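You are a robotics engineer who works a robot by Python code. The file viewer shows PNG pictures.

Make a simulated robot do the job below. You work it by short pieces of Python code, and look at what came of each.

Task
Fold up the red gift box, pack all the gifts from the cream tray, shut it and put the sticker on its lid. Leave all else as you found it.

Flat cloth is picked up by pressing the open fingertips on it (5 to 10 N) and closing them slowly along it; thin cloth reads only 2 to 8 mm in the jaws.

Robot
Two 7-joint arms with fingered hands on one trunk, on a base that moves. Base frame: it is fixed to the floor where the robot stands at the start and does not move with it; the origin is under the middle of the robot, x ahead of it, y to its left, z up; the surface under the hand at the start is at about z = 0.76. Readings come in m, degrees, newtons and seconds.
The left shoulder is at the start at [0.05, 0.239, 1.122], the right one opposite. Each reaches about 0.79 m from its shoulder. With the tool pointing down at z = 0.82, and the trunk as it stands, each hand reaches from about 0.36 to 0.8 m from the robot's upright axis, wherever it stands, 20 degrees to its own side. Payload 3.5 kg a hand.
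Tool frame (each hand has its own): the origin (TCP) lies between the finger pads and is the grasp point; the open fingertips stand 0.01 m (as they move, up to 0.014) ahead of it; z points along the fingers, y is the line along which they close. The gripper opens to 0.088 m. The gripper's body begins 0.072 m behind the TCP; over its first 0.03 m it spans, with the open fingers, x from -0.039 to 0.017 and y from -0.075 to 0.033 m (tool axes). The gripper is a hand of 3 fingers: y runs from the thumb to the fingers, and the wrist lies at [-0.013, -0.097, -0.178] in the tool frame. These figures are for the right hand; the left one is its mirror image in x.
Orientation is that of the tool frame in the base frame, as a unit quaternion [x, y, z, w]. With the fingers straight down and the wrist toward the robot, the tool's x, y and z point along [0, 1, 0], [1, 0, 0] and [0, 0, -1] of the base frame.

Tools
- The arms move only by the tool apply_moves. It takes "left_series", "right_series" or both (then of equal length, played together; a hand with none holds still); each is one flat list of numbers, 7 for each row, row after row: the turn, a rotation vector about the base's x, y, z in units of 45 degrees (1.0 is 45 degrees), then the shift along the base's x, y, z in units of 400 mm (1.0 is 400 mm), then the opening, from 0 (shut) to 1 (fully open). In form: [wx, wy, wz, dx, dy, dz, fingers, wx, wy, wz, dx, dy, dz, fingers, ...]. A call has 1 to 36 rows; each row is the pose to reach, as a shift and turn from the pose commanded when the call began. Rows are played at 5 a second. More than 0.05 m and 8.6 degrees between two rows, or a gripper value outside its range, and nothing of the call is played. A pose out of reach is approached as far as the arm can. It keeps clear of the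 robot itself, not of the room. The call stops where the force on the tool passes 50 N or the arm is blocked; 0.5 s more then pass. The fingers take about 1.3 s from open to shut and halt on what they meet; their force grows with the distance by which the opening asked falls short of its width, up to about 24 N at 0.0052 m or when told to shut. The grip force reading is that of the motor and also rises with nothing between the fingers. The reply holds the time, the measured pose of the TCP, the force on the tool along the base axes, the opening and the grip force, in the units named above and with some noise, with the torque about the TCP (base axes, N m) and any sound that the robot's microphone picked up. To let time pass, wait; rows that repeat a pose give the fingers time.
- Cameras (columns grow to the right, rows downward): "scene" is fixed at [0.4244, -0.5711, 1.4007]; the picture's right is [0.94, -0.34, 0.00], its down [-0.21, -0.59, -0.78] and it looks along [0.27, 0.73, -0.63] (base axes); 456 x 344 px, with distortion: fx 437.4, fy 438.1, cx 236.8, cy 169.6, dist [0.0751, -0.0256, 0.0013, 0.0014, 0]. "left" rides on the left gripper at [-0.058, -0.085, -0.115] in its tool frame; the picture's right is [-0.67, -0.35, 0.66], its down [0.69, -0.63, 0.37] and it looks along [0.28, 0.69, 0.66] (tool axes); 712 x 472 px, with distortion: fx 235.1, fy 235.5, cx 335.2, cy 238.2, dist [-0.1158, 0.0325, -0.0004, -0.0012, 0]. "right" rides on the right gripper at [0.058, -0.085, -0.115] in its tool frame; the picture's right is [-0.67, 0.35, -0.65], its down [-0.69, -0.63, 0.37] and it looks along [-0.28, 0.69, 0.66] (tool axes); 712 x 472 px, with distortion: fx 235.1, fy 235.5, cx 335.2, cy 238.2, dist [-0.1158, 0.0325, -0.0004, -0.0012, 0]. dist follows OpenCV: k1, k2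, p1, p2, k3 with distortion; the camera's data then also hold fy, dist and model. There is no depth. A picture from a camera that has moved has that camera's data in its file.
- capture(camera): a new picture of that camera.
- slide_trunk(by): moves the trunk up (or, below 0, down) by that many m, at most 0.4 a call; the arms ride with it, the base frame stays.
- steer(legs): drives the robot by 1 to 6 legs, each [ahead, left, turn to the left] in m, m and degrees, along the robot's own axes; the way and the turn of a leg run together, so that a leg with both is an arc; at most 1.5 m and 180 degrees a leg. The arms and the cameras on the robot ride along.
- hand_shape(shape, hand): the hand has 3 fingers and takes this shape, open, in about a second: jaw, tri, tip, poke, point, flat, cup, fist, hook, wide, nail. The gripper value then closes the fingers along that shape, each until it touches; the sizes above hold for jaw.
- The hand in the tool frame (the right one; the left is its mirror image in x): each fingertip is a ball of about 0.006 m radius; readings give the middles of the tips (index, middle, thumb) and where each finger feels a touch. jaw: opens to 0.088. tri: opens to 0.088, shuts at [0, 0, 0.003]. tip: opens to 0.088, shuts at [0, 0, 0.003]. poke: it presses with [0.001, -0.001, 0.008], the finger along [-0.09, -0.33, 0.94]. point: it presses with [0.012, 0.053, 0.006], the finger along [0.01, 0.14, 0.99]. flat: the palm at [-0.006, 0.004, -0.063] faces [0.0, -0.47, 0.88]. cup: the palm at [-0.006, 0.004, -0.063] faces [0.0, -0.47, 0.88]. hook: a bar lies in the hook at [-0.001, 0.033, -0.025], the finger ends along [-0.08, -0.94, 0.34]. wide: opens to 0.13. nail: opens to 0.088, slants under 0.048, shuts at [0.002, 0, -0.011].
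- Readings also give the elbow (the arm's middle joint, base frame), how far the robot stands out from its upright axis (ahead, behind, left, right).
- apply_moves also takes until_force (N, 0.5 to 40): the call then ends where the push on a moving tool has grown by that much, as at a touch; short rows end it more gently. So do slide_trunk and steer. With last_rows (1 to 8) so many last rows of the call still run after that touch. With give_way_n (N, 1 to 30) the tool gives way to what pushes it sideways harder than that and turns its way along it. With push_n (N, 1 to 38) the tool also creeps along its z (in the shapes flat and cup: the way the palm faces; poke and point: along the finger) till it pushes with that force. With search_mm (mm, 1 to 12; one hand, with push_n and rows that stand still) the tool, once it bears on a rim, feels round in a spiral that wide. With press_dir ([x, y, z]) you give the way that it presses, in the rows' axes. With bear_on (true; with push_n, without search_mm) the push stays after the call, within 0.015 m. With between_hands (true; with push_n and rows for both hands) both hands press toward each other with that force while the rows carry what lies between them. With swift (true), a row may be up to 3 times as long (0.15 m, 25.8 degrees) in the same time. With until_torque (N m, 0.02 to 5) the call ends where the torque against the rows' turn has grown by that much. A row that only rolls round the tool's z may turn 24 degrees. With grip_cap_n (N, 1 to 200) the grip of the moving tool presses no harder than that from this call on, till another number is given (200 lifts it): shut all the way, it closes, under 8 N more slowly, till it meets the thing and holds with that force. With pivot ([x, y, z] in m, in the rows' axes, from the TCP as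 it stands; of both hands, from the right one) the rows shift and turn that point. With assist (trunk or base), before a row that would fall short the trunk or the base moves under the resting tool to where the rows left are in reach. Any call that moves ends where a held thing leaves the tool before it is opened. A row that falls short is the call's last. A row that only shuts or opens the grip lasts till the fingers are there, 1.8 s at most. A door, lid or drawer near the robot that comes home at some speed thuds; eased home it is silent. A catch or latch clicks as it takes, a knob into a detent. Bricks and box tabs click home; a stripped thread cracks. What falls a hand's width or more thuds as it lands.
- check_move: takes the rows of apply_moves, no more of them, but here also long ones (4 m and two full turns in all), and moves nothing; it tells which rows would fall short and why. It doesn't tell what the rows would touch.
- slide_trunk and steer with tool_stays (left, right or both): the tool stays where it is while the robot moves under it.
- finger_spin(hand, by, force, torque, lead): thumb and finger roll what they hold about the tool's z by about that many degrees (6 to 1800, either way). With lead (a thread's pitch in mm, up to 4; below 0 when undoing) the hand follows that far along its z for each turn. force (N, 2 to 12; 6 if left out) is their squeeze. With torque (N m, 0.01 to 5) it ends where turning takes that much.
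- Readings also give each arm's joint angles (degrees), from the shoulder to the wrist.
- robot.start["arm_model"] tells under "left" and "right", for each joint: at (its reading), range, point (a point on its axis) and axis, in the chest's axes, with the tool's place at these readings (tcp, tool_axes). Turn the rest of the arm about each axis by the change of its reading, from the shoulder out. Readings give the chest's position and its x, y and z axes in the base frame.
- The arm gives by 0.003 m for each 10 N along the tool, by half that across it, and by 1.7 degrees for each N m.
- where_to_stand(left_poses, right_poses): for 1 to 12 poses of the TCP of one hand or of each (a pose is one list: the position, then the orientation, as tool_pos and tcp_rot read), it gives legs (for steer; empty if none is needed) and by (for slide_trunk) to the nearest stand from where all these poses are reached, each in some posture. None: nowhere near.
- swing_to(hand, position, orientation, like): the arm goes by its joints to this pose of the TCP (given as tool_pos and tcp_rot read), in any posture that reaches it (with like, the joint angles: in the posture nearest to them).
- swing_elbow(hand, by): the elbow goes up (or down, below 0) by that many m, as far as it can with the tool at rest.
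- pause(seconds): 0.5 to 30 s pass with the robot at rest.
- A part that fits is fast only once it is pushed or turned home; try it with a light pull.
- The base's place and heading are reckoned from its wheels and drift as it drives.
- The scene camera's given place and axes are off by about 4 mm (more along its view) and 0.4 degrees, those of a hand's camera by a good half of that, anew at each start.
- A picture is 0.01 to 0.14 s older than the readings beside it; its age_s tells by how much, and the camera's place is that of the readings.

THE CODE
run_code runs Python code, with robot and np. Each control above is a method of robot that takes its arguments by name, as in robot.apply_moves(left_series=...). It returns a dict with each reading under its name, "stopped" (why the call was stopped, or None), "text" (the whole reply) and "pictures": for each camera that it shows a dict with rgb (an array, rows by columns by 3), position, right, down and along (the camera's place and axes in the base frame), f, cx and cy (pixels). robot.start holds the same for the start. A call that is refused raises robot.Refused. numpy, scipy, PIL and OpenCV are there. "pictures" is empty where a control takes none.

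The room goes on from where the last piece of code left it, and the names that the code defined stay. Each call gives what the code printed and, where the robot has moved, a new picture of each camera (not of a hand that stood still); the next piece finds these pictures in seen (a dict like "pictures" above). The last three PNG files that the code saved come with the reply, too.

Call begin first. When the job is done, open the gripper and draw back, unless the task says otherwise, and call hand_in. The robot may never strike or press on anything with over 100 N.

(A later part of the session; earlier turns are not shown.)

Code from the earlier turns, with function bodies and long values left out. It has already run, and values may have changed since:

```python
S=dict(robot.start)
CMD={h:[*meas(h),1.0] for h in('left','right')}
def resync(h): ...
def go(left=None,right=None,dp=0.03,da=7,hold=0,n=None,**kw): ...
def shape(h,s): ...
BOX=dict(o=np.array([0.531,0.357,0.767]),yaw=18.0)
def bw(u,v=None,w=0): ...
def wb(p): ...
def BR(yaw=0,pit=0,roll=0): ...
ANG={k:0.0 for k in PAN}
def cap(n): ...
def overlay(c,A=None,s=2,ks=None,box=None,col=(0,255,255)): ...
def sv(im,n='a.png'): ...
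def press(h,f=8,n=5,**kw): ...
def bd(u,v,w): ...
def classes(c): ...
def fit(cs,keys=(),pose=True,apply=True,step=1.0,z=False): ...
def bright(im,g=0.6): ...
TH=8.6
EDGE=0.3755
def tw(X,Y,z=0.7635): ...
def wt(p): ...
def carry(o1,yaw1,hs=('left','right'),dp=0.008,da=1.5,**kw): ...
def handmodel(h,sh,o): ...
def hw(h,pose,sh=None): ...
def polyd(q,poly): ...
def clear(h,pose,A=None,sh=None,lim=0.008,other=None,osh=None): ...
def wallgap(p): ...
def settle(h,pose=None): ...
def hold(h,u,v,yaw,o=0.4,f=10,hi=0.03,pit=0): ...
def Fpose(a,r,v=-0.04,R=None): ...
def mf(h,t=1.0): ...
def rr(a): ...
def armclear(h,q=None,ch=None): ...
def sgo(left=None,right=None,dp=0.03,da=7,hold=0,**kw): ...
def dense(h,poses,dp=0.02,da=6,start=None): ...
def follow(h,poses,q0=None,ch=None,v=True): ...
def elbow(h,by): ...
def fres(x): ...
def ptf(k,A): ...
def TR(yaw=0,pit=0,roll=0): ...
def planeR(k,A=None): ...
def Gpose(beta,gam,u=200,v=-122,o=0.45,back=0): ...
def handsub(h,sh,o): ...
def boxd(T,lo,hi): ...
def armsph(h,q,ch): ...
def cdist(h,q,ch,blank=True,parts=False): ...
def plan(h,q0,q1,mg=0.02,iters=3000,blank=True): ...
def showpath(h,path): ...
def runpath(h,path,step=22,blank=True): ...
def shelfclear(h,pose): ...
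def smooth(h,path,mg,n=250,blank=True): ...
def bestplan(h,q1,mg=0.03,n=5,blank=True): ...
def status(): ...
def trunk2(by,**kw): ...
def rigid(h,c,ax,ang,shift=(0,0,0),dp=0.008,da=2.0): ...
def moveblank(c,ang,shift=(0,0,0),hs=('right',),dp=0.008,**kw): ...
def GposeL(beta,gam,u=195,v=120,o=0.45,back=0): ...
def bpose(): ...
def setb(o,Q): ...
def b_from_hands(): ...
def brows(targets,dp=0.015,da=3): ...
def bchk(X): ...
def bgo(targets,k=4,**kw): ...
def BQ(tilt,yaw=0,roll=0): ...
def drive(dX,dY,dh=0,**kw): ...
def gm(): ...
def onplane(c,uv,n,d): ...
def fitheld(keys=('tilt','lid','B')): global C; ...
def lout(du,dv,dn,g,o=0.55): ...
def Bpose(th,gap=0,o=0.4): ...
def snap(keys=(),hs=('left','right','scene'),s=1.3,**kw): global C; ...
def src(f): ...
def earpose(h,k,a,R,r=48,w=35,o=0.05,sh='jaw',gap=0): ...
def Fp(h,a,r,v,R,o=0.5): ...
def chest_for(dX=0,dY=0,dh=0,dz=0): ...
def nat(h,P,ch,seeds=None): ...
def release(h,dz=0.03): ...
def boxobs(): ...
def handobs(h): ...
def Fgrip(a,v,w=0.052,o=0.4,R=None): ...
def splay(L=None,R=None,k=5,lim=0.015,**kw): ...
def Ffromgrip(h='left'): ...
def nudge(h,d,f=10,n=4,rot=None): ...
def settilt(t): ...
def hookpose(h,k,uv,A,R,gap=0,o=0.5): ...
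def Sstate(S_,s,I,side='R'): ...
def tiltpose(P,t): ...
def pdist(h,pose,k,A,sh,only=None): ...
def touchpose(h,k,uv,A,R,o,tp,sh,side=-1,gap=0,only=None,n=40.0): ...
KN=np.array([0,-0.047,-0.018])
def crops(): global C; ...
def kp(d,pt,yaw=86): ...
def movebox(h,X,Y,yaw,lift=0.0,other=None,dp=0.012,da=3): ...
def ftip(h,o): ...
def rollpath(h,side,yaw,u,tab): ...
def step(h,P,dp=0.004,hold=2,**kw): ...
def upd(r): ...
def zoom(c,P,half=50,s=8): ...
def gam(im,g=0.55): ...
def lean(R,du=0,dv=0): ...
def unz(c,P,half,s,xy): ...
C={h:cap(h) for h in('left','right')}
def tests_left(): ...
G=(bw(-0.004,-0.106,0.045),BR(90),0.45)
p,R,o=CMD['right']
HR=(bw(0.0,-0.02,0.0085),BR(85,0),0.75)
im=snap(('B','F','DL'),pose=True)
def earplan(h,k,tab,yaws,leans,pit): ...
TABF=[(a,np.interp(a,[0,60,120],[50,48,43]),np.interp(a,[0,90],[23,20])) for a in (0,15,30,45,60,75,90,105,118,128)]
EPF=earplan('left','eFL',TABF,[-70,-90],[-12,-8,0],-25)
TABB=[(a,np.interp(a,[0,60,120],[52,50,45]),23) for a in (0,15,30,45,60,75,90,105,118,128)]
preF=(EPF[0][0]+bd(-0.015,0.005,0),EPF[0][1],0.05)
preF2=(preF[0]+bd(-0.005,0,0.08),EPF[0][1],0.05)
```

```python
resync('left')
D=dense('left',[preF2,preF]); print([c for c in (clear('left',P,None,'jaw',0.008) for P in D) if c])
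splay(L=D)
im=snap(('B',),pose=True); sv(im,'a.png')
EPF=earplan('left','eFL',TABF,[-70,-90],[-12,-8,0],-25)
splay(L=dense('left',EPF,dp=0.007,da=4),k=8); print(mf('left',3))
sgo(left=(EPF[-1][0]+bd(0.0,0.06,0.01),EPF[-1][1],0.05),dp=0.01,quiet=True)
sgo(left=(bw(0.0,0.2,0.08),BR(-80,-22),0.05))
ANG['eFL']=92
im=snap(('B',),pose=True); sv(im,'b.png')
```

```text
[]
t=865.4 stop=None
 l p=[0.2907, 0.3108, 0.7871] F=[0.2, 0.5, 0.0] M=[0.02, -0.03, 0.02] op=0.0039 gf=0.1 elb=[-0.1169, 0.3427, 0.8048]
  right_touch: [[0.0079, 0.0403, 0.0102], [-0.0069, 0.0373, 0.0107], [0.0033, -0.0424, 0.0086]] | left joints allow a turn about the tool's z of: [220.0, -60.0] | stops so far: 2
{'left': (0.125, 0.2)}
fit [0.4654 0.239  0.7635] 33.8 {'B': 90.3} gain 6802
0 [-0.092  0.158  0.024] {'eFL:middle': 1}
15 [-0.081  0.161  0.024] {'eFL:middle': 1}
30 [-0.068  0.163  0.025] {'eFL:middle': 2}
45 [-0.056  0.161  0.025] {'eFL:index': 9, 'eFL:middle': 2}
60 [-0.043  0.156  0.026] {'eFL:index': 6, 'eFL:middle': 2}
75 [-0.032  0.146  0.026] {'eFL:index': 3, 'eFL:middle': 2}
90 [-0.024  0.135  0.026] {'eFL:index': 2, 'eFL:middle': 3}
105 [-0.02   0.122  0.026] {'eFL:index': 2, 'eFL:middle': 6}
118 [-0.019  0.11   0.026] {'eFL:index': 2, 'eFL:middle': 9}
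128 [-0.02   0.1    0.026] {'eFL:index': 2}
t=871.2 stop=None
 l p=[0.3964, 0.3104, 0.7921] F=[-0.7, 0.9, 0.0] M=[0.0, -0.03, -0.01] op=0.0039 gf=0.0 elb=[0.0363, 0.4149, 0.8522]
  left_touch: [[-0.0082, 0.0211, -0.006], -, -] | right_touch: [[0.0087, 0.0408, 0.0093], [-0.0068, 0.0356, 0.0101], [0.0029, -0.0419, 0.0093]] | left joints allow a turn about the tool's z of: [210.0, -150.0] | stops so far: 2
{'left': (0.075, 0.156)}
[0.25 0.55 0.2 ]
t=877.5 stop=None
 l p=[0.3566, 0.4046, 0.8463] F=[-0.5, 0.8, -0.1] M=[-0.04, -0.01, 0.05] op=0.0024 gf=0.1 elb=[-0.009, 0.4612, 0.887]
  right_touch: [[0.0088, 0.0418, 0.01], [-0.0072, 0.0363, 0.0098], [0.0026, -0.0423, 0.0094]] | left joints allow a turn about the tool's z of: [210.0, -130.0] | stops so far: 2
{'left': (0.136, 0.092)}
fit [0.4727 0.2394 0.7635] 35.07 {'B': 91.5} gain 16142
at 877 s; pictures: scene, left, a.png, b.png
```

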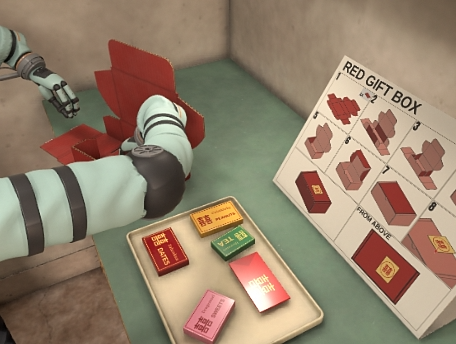

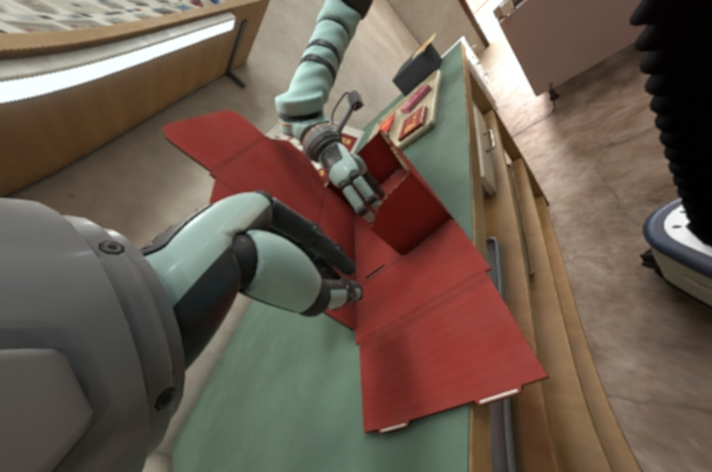

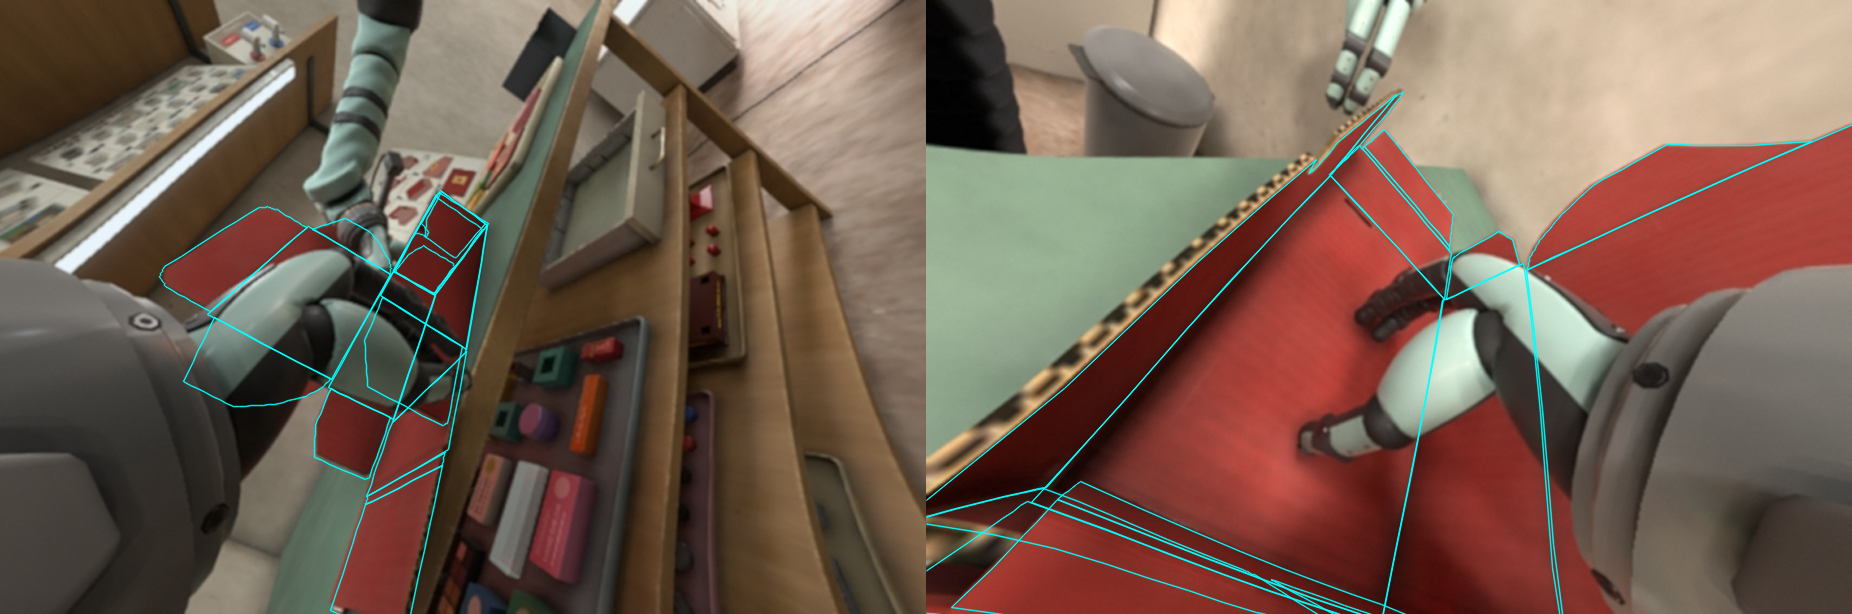

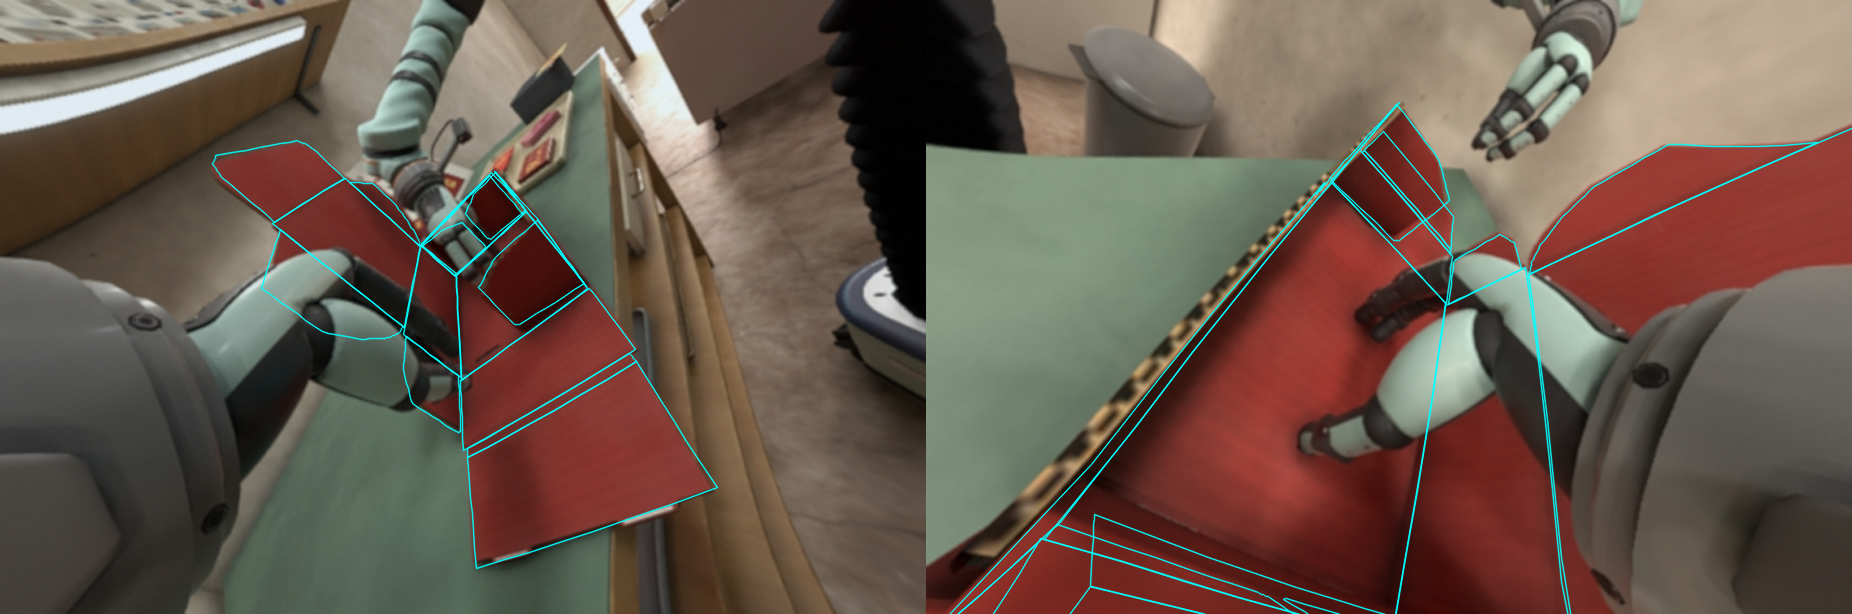

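```python
ANG['F']=91
fit(list(C.values()),('B','F','eFL','lid'))
o_=dict(BOX); A_=dict(ANG)
for hs in (('left',),('right',),('scene',)):
    print(hs,end=' '); fit([C[h] for h in hs],(),apply=False)
sv(np.hstack([overlay(C[h],s=1.3) for h in('left','right')]),'a.png'); sv(overlay(C['scene'],s=4,box=(20,20,230,200)),'b.png')
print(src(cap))
```

```text
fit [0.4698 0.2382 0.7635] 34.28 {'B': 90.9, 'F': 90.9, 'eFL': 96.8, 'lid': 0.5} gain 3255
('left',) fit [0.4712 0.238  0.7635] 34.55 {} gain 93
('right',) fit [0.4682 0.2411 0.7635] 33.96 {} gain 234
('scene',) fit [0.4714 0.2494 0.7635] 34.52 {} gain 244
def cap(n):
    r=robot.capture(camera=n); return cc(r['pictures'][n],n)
at 877 s; pictures: a.png, b.png
```

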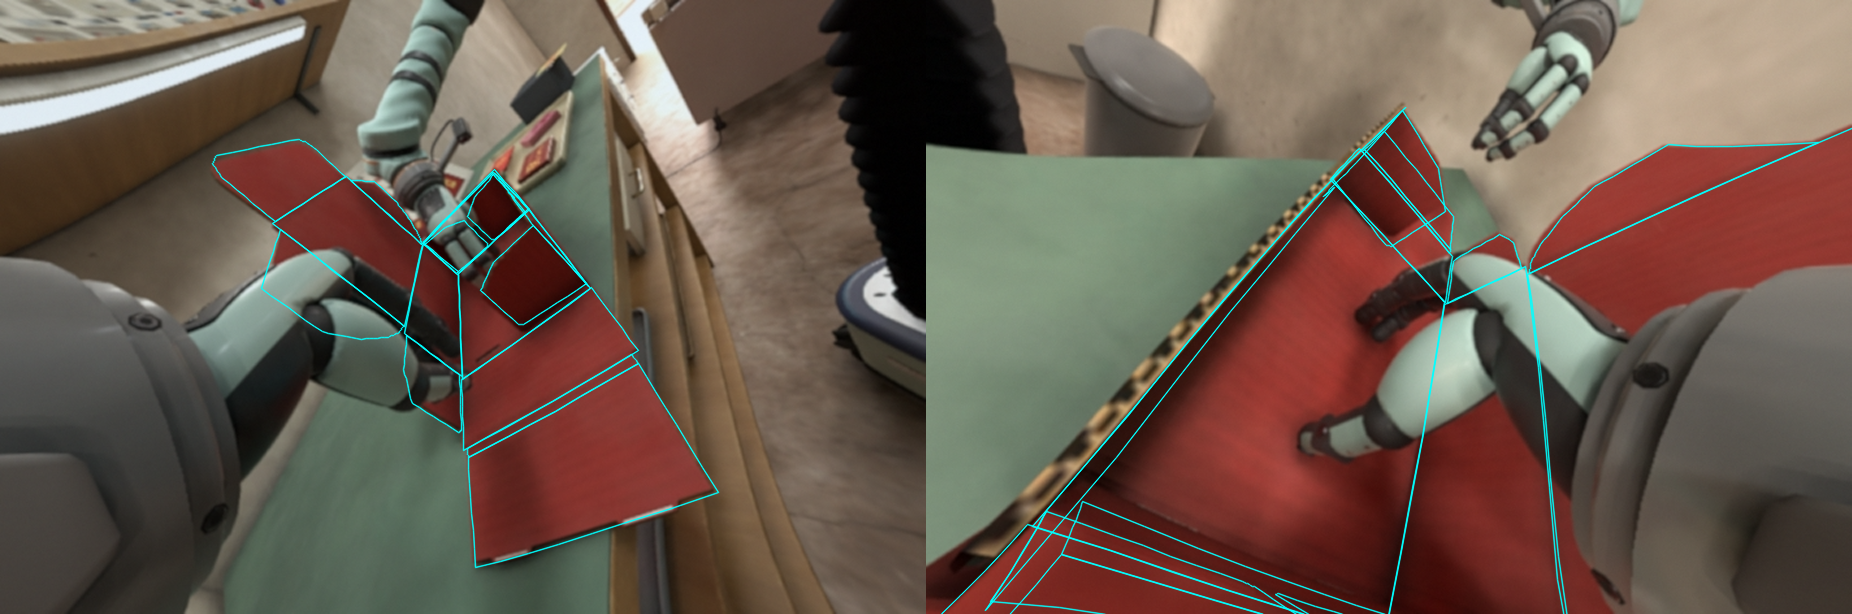

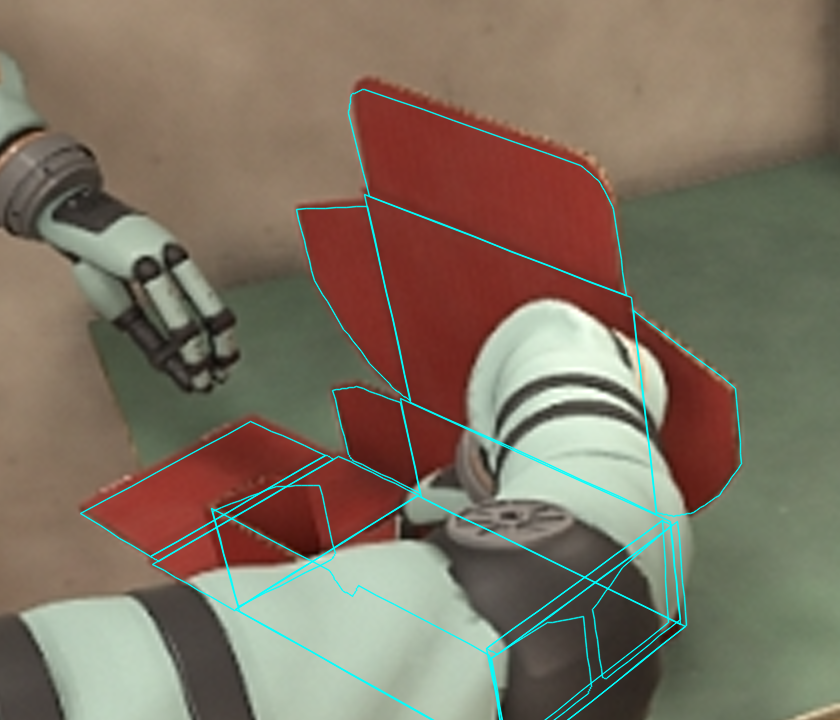

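```python
def snap(keys=(),hs=('left','right'),s=1.3,**kw):
    global C
    C={h:cap(h) for h in hs}; fit(list(C.values()),keys,**kw)
    return np.hstack([overlay(C[h],s=s) for h in hs if h!='scene'])
fit([C['left'],C['right']],('B',)); ANG.update(eFL=93,lid=0)
EPB=earplan('left','eBL',TABB,[-70,-80],[14,12,2],-28)
preB=(EPB[0][0]+bd(0.015,0.012,0),EPB[0][1],0.05); up=(bw(0.10,0.215,0.05),EPB[0][1],0.05); mid=(bw(0.04,0.225,0.06),BR(-75,-25),0.05)
D=dense('left',[mid,up,preB]); print([c for c in (clear('left',P,None,'jaw',0.008) for P in D) if c])
q=follow('left',[mid,up,preB]+EPB[::3]); assert q is not None
```

```text
fit [0.4698 0.2382 0.7635] 34.28 {'B': 90.9} gain 5
0 [0.083 0.16  0.026] {'eBL:thumb': 2, 'eBL:index': 6}
15 [0.067 0.16  0.025] {'eBL:thumb': 3, 'eBL:index': 2}
30 [0.056 0.158 0.025] {'eBL:thumb': 7, 'eBL:index': 2}
45 [0.046 0.155 0.025] {'eBL:index': 2}
60 [0.036 0.15  0.025] {'eBL:index': 2}
75 [0.029 0.143 0.025] {'eBL:index': 2, 'eBL:middle': 8}
90 [0.022 0.133 0.025] {'eBL:index': 2, 'eBL:middle': 5}
105 [0.018 0.122 0.025] {'eBL:index': 3, 'eBL:middle': 2}
118 [0.016 0.112 0.025] {'eFL:index': 10, 'eBL:index': 6, 'eBL:middle': 2}
128 [0.016 0.103 0.025] {'eBL:index': 9, 'eBL:middle': 2}
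[]
   [ 35.  43.   1.  85. 121. -88. -34.] marg 43 elb [0.   0.45 0.88] (0.104, 0.063)
   [ 50.  41.  -6.  60. 124. -91. -30.] marg 40 elb [0.08 0.45 0.91] (0.092, 0.038)
   [ 50.  36.  -8.  61. 118. -86. -31.] marg 46 elb [0.09 0.43 0.9 ] (0.068, 0.078)
   [ 47.  36.  -8.  67. 116. -84. -28.] marg 48 elb [0.08 0.43 0.89] (0.068, 0.095)
   [ 41.  37.  -8.  77. 118. -84. -28.] marg 46 elb [0.05 0.43 0.87] (0.065, 0.11)
   [ 37.  35.  -8.  85. 115. -82. -31.] marg 49 elb [0.04 0.42 0.86] (0.063, 0.138)
   [ 37.  31.  -9.  87. 111. -80. -34.] marg 53 elb [0.04 0.41 0.85] (0.063, 0.159)
at 877 s; pictures: none, as the robot has not moved
```

```python
splay(L=D,k=4)
splay(L=dense('left',EPB,dp=0.007,da=4),k=8); print(mf('left',3))
sgo(left=(EPB[-1][0]+bd(-0.01,0.06,0.01),EPB[-1][1],0.05),dp=0.01,quiet=True)
sgo(left=(bw(-0.01,0.2,0.08),BR(-80,-22),0.05))
ANG['eBL']=95
im=snap(('B','F','eBL','eFL'),pose=True); sv(im,'b.png')
```

```text
t=880.6 stop=None
 l p=[0.4567, 0.4358, 0.7896] F=[-0.6, -1.1, 0.0] M=[0.0, -0.01, -0.01] op=0.0024 gf=0.0 elb=[0.0875, 0.4342, 0.8989]
  right_touch: [[0.0092, 0.0407, 0.0087], [-0.0065, 0.0358, 0.0097], [0.0033, -0.0426, 0.0094]] | left joints allow a turn about the tool's z of: [30.0, -150.0] | stops so far: 2
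{'left': (0.072, 0.082)}
t=886.0 stop=None
 l p=[0.4269, 0.3323, 0.7907] F=[-0.8, 0.8, -0.1] M=[-0.02, -0.05, 0.03] op=0.0035 gf=0.0 elb=[0.0437, 0.4098, 0.8502]
  left_touch: [-, [0.0129, 0.0387, -0.0238], -] | right_touch: [[0.009, 0.0403, 0.0091], [-0.0072, 0.0356, 0.0097], [0.0028, -0.0417, 0.0094]] | left joints allow a turn about the tool's z of: [210.0, -140.0] | stops so far: 2
{'left': (0.067, 0.157)}
[0.54 0.97 0.8 ]
t=892.4 stop=None
 l p=[0.3504, 0.3982, 0.8443] F=[0.0, 0.0, 0.1] M=[0.03, 0.03, -0.05] op=0.0031 gf=0.0 elb=[-0.0161, 0.4641, 0.89]
  right_touch: [[0.0092, 0.0416, 0.0097], [-0.0071, 0.0378, 0.0105], [0.003, -0.0415, 0.0094]] | left joints allow a turn about the tool's z of: [220.0, -130.0] | stops so far: 2
{'left': (0.136, 0.092)}
fit [0.4689 0.2395 0.7635] 34.25 {'B': 88.4, 'F': 91.6, 'eBL': 94.1, 'eFL': 99.7} gain 2675
at 892 s; pictures: scene, left, b.png
```

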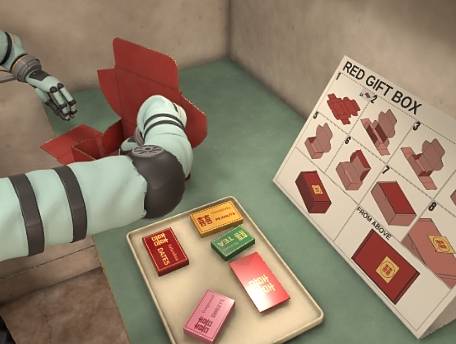

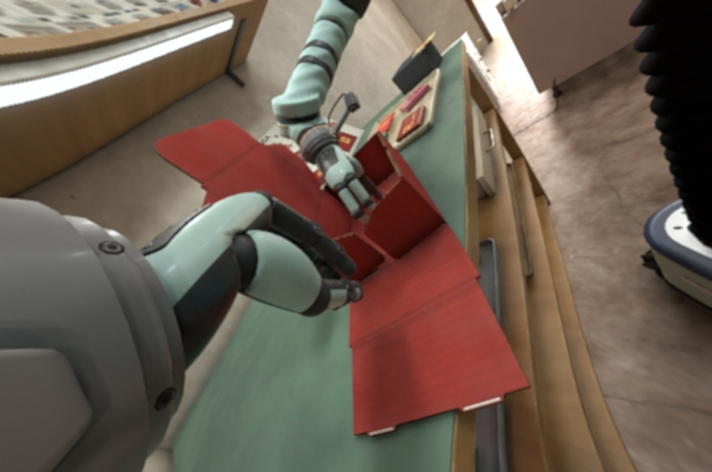

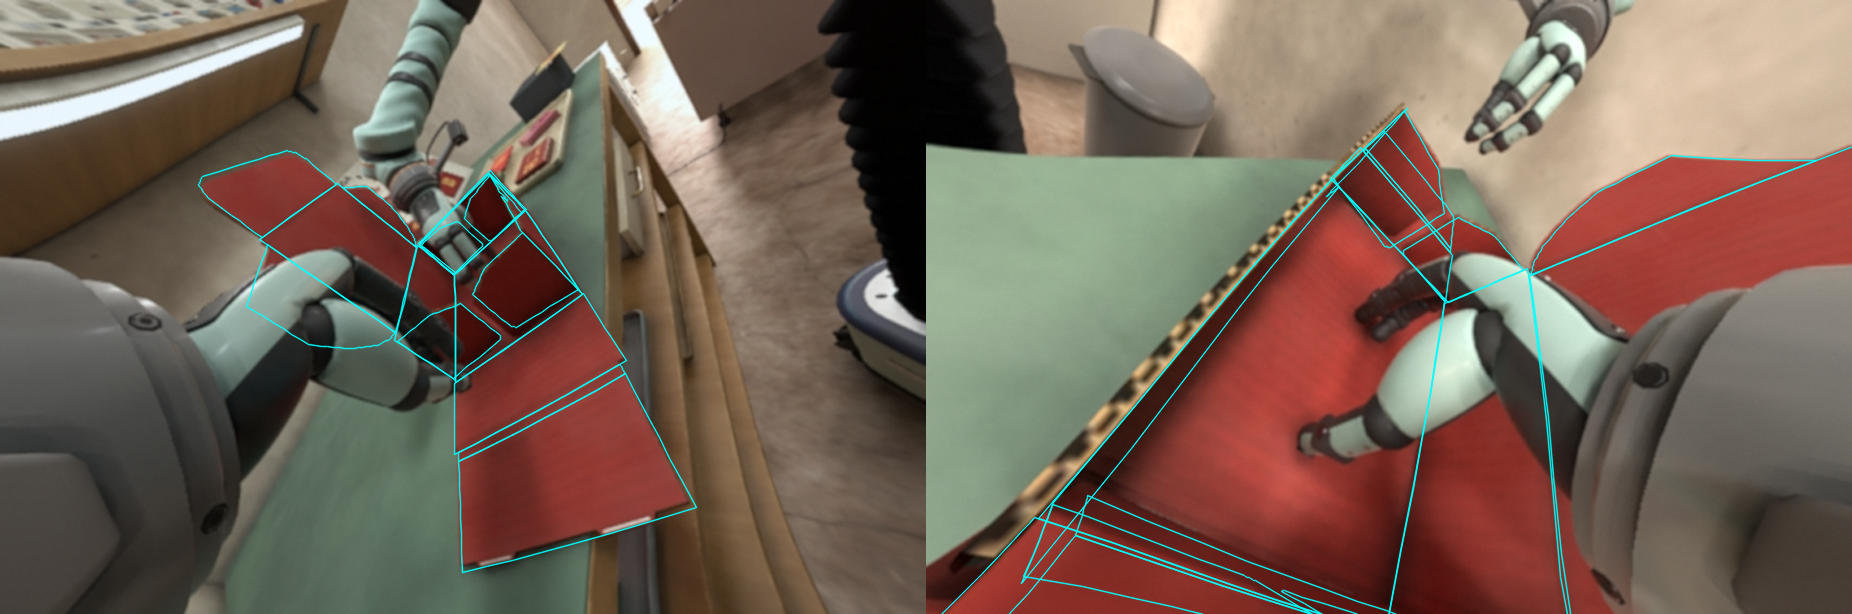

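```python
ANG.update(F=89,eFL=94,eBL=94)
release('right',0.03)
im=snap(('B',),pose=True)
G=Fgrip(89,-0.052,0.050,0.4)
W=[(bw(0.0,-0.02,0.10),BR(80),0.5),(bw(-0.05,-0.05,0.11),BR(35),0.4),(G[0]+[0,0,0.05],G[1],0.4),G]
D=dense('right',W,dp=0.015); print([c for c in (clear('right',P,None,'jaw',0.008,other=CMD['left'],osh='jaw') for P in D) if c])
q=follow('right',W); assert q is not None
splay(R=D)
step('right',(G[0],G[1],0.0),hold=2)
press('right',12,n=5,press_dir=[0,0,-1])
shape('left','nail'); go(left=(None,None,0.5),n=1,quiet=True)
im=snap(('B',),pose=True); print(Ffromgrip('right')); sv(im)
```

```text
fit [0.47   0.2391 0.7635] 34.48 {'B': 88.3} gain 2400
[]
   [ 97.  41. -82.  80. 131. -57. -24.] marg 33 elb [ 0.48 -0.14  1.09] (0.183, 0.49)
   [ 114.   53. -104.  113.   75.  -43.   70.] marg 31 elb [ 0.47 -0.18  1.18] (0.162, 0.543)
   [ 117.   45. -106.  120.   75.  -75.  127.] marg 24 elb [ 0.47 -0.14  1.18] (0.183, 0.531)
   [ 111.   41. -108.  117.   67.  -75.  131.] marg 27 elb [ 0.47 -0.13  1.15] (0.133, 0.531)
t=901.1 stop=None
 r p=[0.4388, 0.1563, 0.8139] F=[0.5, 0.4, -0.2] M=[0.02, -0.03, 0.0] op=0.0361 gf=0.0 elb=[0.4707, -0.1295, 1.1486]
  right joints allow a turn about the tool's z of: [60.0, -200.0] | stops so far: 2
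{'right': (0.135, 0.534)}
[-0.0724 -0.0506  0.0505] [0.3, 0.0, 0.0] 0.0001 24.7 None []
t=904.9 stop=None
 r p=[0.4401, 0.1559, 0.8118] F=[-0.8, -0.3, 11.1] M=[-0.01, 0.01, -0.03] op=0.0001 gf=24.5 elb=[0.4719, -0.1311, 1.1487]
  right_touch: [[0.004, -0.0008, 0.0029], [-0.0085, -0.0011, 0.0018], [0.0003, -0.0045, 0.0024]] | right joints allow a turn about the tool's z of: [40.0, -70.0] | stops so far: 2
fit [0.466  0.2365 0.7635] 34.76 {'B': 87.4} gain 5273
(np.float64(90.84469273972863), array([-0.06981875, -0.05224956,  0.04620636]))
at 908 s; pictures: scene, right, left, a.png
```

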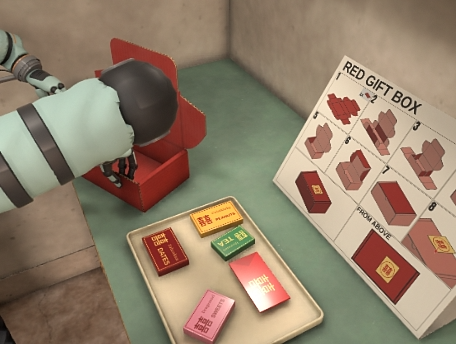

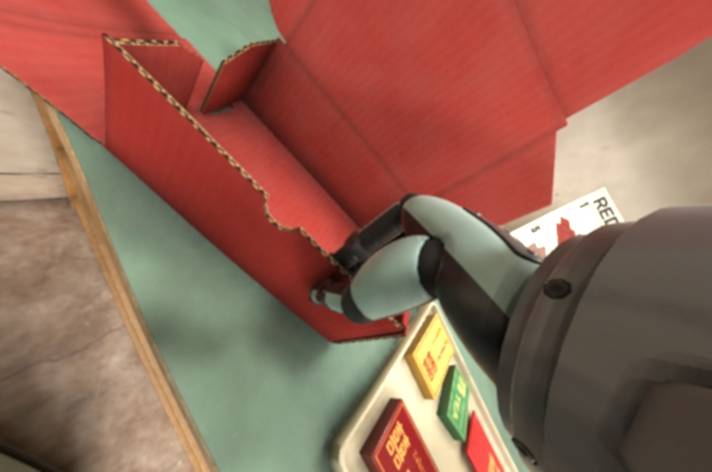

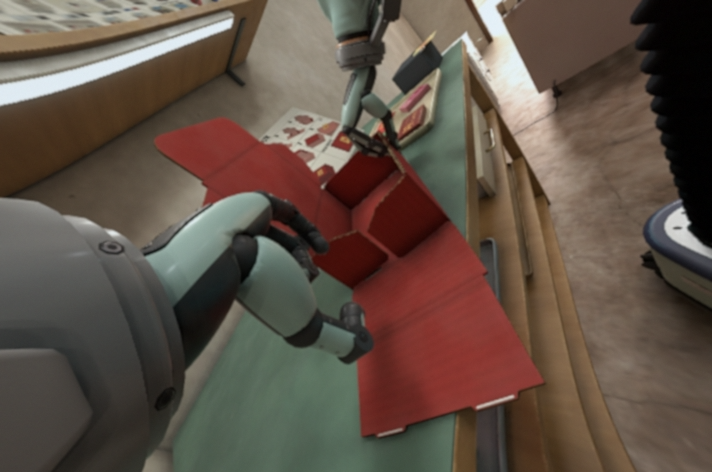

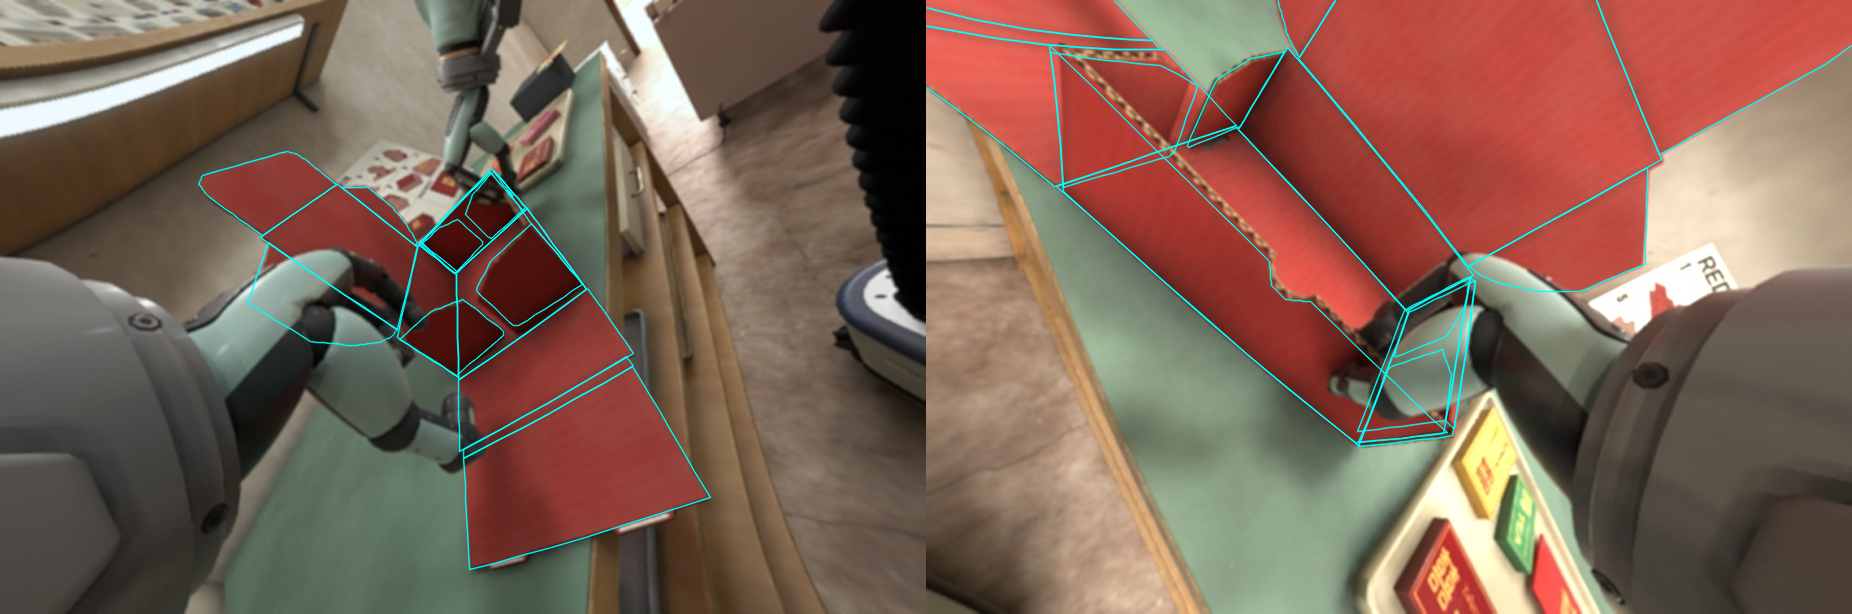

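```python
nudge('right',bd(-0.003,0,0),13)
ANG['F']=88.5
RSL=BR(-87,-26)
T0=hookpose('left','IL',(-40,250),ANG,RSL,2.5); T0a=(T0[0]+bd(0,0.026,0),RSL,0.5); T0b=(T0a[0]+bd(0,0.004,0.045),RSL,0.5)
def edgeclear(h,P,sh):
    nm,W,r=hw(h,P,sh); T=wt(W); d=np.hypot(np.maximum(EDGE-T[:,0],0),np.maximum(T[:,2]-0.7605,0))-r; return round(d.min()*1000),str(nm[d.argmin()])
D=dense('left',[T0b,T0a,T0],dp=0.008)
print([c for c in ({k:v for k,v in clear('left',P,None,'nail',0.004).items() if not k.startswith('table')} for P in D) if c], [edgeclear('left',P,'nail') for P in (T0a,T0)])
q=follow('left',[T0b,T0a,T0]); assert q is not None
splay(L=D+[T0],k=6)
im=snap(('B',),pose=True); sv(im)
```

```text
t=909.0 stop=None
 r p=[0.4376, 0.1542, 0.8129] F=[2.2, 0.8, 12.9] M=[0.01, -0.06, -0.05] op=0.0001 gf=24.4 elb=[0.4731, -0.1301, 1.1491]
  right_touch: [[0.0054, -0.0009, 0.0025], [-0.0079, -0.0013, 0.0017], [0.0002, -0.0038, 0.0015]] | right joints allow a turn about the tool's z of: [40.0, -60.0] | stops so far: 2
[{'IL:thumb': 3}, {'IL:thumb': 3}, {'IL:thumb': 3}] [(15, 'index'), (11, 'index')]
   [ 22.  47.   3.  93. 134. -95. -41.] marg 30 elb [-0.06  0.45  0.87] (0.095, 0.058)
   [ 22.  42.   1.  88. 131. -95. -47.] marg 33 elb [-0.05  0.43  0.86] (0.056, 0.062)
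   [ 23.  40.  -0.  91. 127. -93. -45.] marg 37 elb [-0.05  0.42  0.85] (0.05, 0.085)
t=915.3 stop=None
 l p=[0.3123, 0.3945, 0.7562] F=[-1.4, 1.8, 0.2] M=[-0.02, 0.01, 0.03] op=0.0447 gf=0.0 elb=[-0.0504, 0.4257, 0.8511]
  left_touch: [-, -, [0.0021, -0.0364, -0.0241]] | right_touch: [[0.0051, -0.0012, 0.003], [-0.0094, -0.0016, 0.0019], [-0.0002, -0.0036, 0.0019]] | left joints allow a turn about the tool's z of: [200.0, -160.0] | stops so far: 2
{'left': (0.052, 0.089)}
fit [0.4655 0.2347 0.7635] 34.62 {'B': 87.2} gain 1077
at 915 s; pictures: scene, left, a.png
```

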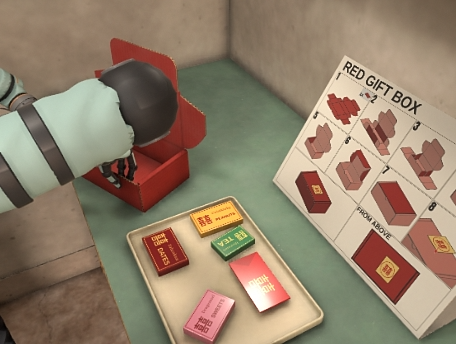

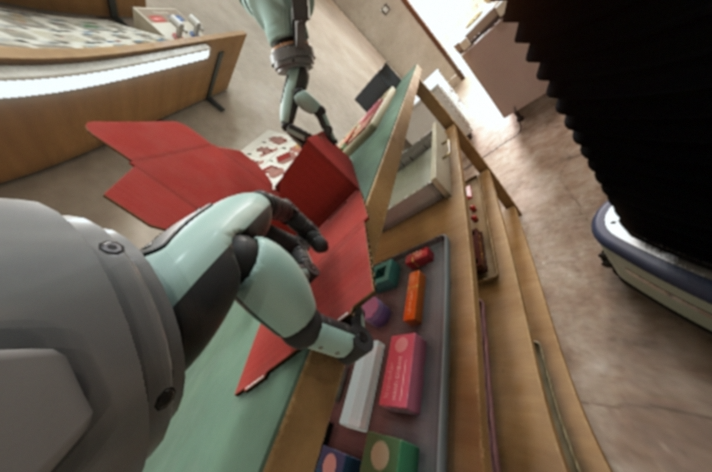

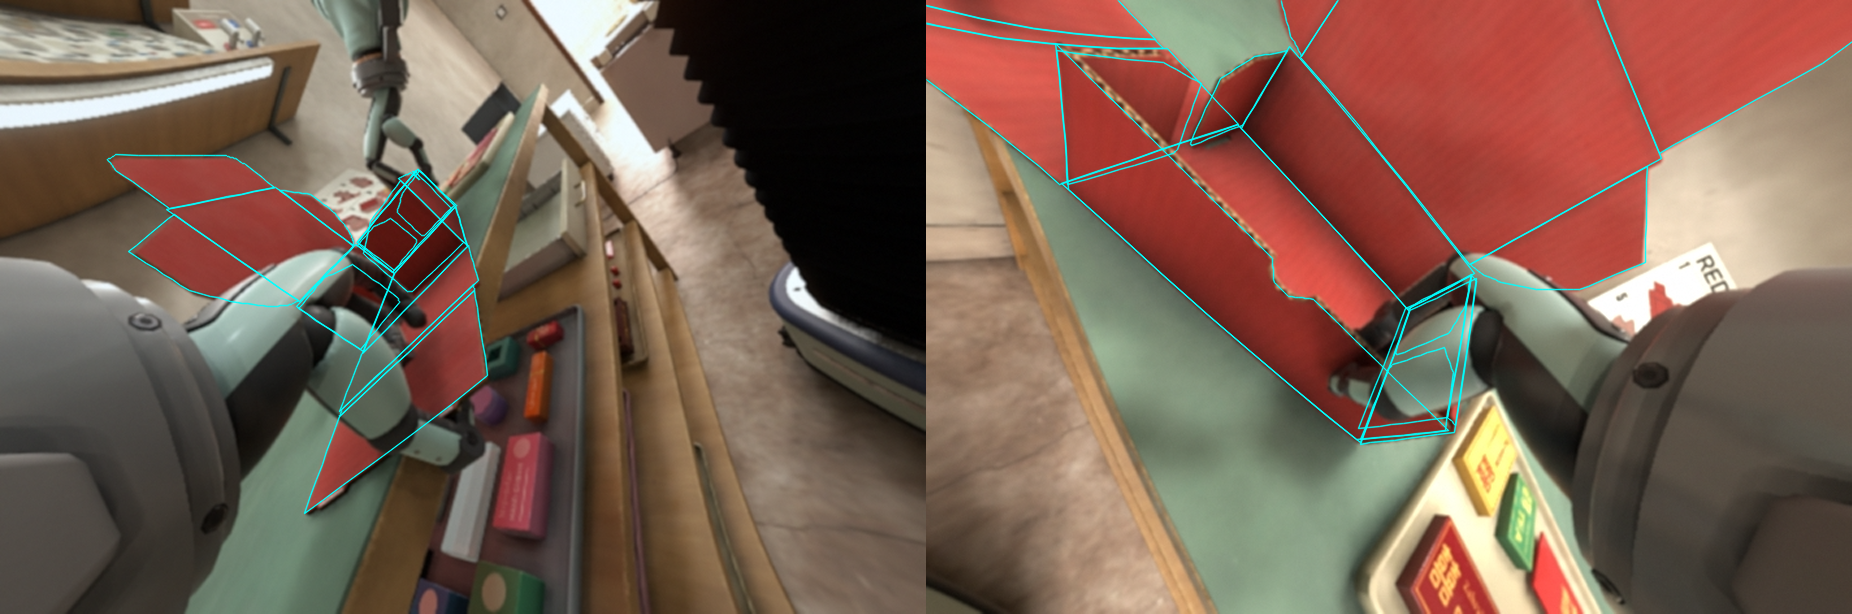

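```python
RSL=BR(-85,-24)
PATH=[]
for S_,s,I,u,r in ((4,1,1,-40,61.5),(10,2,2,-38,61.5),(20,5,5,-36,61),(35,6,8,-32,60),(50,6,9,-25,60),(60,7,8,-20,59),(70,7,8,-15,59),(80,7,8,-11,58),(89,8,8,-8,58),(91,18,16,-8,56),(91,25,24,-8,54)):
    A=Sstate(S_,s,I,'L'); P=hookpose('left','IL',(u,190+r),A,RSL); PATH.append(P)
    c={k:v for k,v in clear('left',P,A,'nail',0.012,other=CMD['right'],osh='jaw').items() if not k.startswith(('IL','table'))}
    if c: print(S_,c)
q=follow('left',PATH,v=False); assert q is not None
D=dense('left',PATH,dp=0.009)
for i in range(0,len(D),5):
    splay(L=D[i:i+5],quiet=True); print(wb(CMD['left'][0]).round(3),S['left_wrist_force'],S['left_touch'][2],armclear('left'))
    if np.linalg.norm(S['left_wrist_force'])>6: break
ANG.update(SL=91,sL=27,IL=21)
im=snap(('SL','B'),pose=True); sv(im,'a.png')
```

```text
[-0.034  0.218  0.029] [0.1, 0.8, -0.4] [-0.0005, -0.0239, -0.0156] (0.088, 0.094)
[-0.031  0.203  0.066] [-0.3, 0.1, -1.7] [-0.0012, -0.024, -0.0139] (0.12, 0.095)
[-0.026  0.18   0.098] [0.8, 0.3, -2.3] [-0.0025, -0.0231, -0.0115] (0.15, 0.096)
[-0.018  0.15   0.122] [-1.0, 0.6, -0.3] [-0.0011, -0.0224, -0.0111] (0.173, 0.104)
[-0.01   0.112  0.137] [0.3, 0.4, -0.1] [-0.0002, -0.0245, -0.0079] (0.177, 0.113)
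[-0.004  0.073  0.141] [-0.3, 0.8, -0.7] [0.003, -0.025, -0.0049] (0.164, 0.127)
[-0.004  0.039  0.124] [-1.3, 1.6, 0.8] [0.0031, -0.0249, -0.0037] (0.144, 0.15)
fit [0.4656 0.2358 0.7635] 34.23 {'SL': 92.3, 'B': 87.2} gain 529
at 925 s; pictures: scene, left, a.png
```

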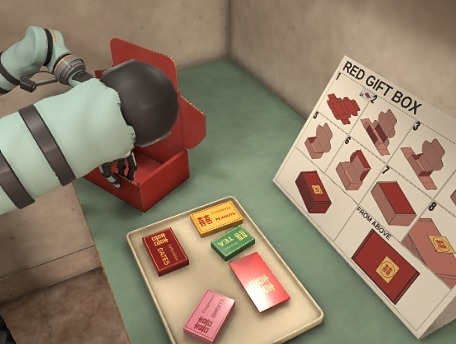

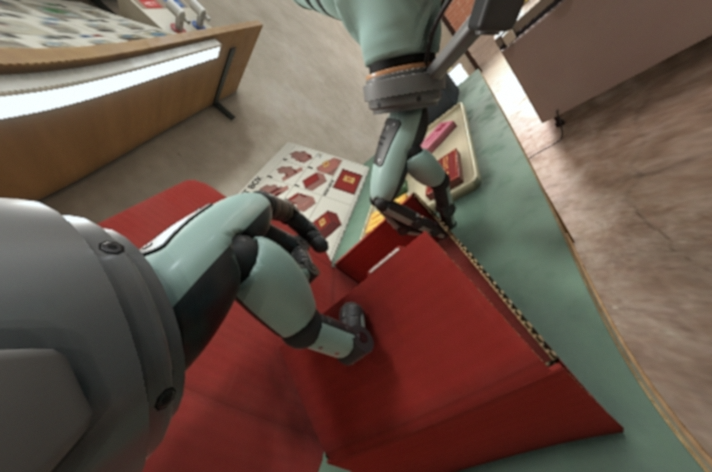

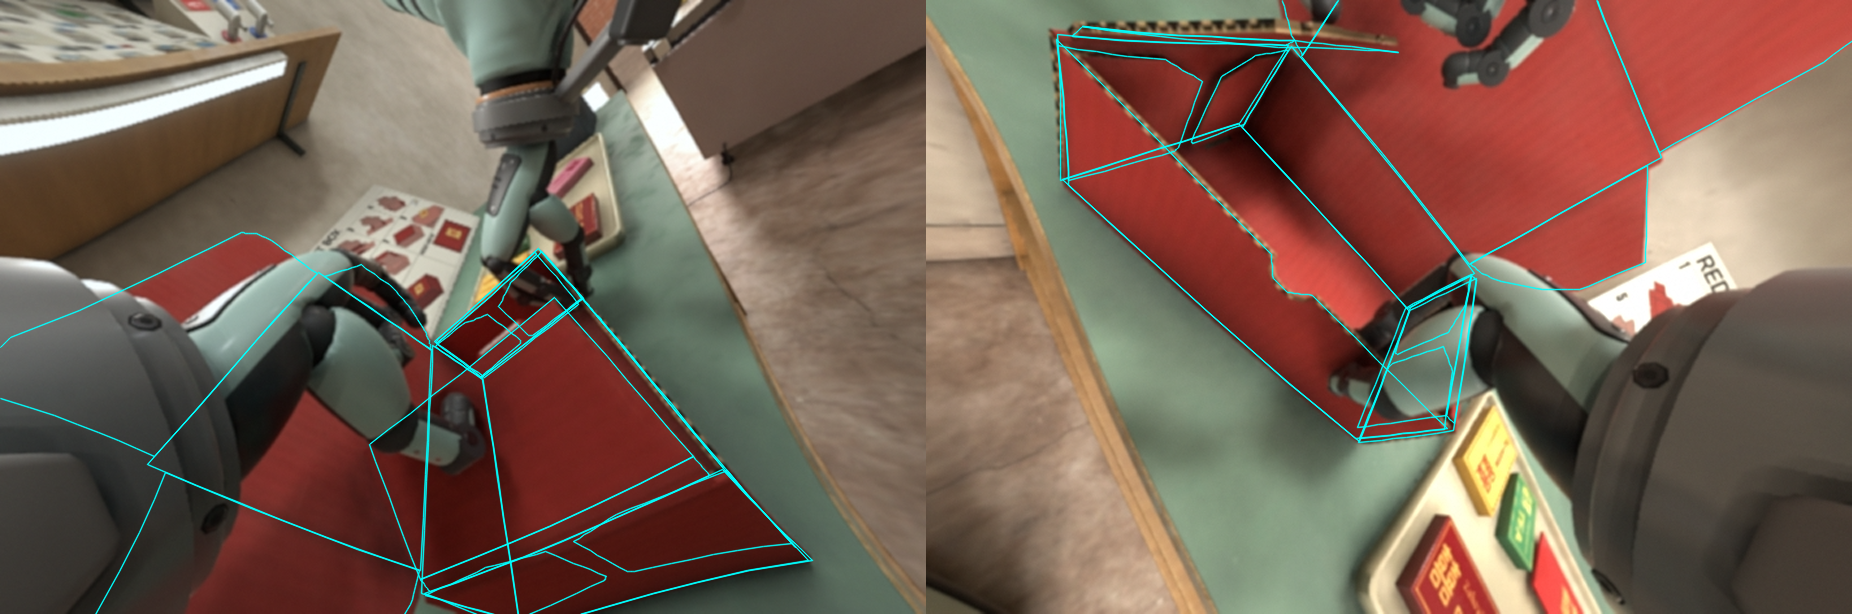

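```python
ANG['SL']=91
PATH=[]
for T,r,pt,u in ((60,42,-24,-4),(75,46,-22,-4),(90,49,-20,-4),(105,51,-16,-4),(120,52,-12,-4),(133,50,-8,-6),(146,51,-3,-14),(154,51,-1,-26)):
    s=min(90,T*0.8); A=Sstate(90,s,T-s,'L'); R=BR(-86,pt)
    P=touchpose('left','IL',(u,190+r),A,R,0.5,KN,'nail',-1,0,['thumb'],25); PATH.append(P)
    print(T,wb(P[0]).round(3),{k:v for k,v in clear('left',P,A,'nail',0.012,other=CMD['right'],osh='jaw').items() if k!='IL:thumb'})
q=follow('left',PATH,v=False); assert q is not None
D=dense('left',PATH,dp=0.007)
for i in range(0,len(D),4):
    splay(L=D[i:i+4],quiet=True); print(wb(CMD['left'][0]).round(3),S['left_wrist_force'],S['left_touch'][2])
    if np.linalg.norm(S['left_wrist_force'])>7: break
ANG.update(SL=89,sL=92,IL=62)
im=snap(('B',),pose=True); sv(im,'a.png')
```

```text
60 [-0.     0.026  0.118] {}
75 [-0.     0.012  0.104] {}
90 [-0.     0.003  0.085] {}
105 [-0.001 -0.     0.066] {'other:index-index': 27}
120 [-0.001  0.002  0.048] {'other:index-index': 25}
133 [-0.003  0.009  0.035] {'other:index-index': 24}
146 [-0.011  0.017  0.021] {'other:index-index': 22}
154 [-0.023  0.023  0.015] {'other:index-index': 21}
[-0.     0.017  0.108] [-0.7, 1.4, 1.3] [0.0034, -0.0242, -0.0042]
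[-0.     0.003  0.085] [0.2, 0.4, 0.9] [0.0031, -0.0315, -0.0052]
[-0.001  0.001  0.06 ] [0.1, 0.3, 1.5] [0.0018, -0.0479, -0.0117]
[-0.002  0.007  0.04 ] [-0.1, -0.4, 0.9] [0.0023, -0.0501, -0.0127]
[-0.011  0.017  0.021] [1.8, -0.8, 1.1] [0.003, -0.0508, -0.0127]
[-0.023  0.023  0.015] [2.1, -1.1, 0.7] [0.0024, -0.0521, -0.0144]
fit [0.4652 0.235  0.7635] 33.73 {'B': 86.4} gain 157
at 932 s; pictures: scene, left, a.png
```

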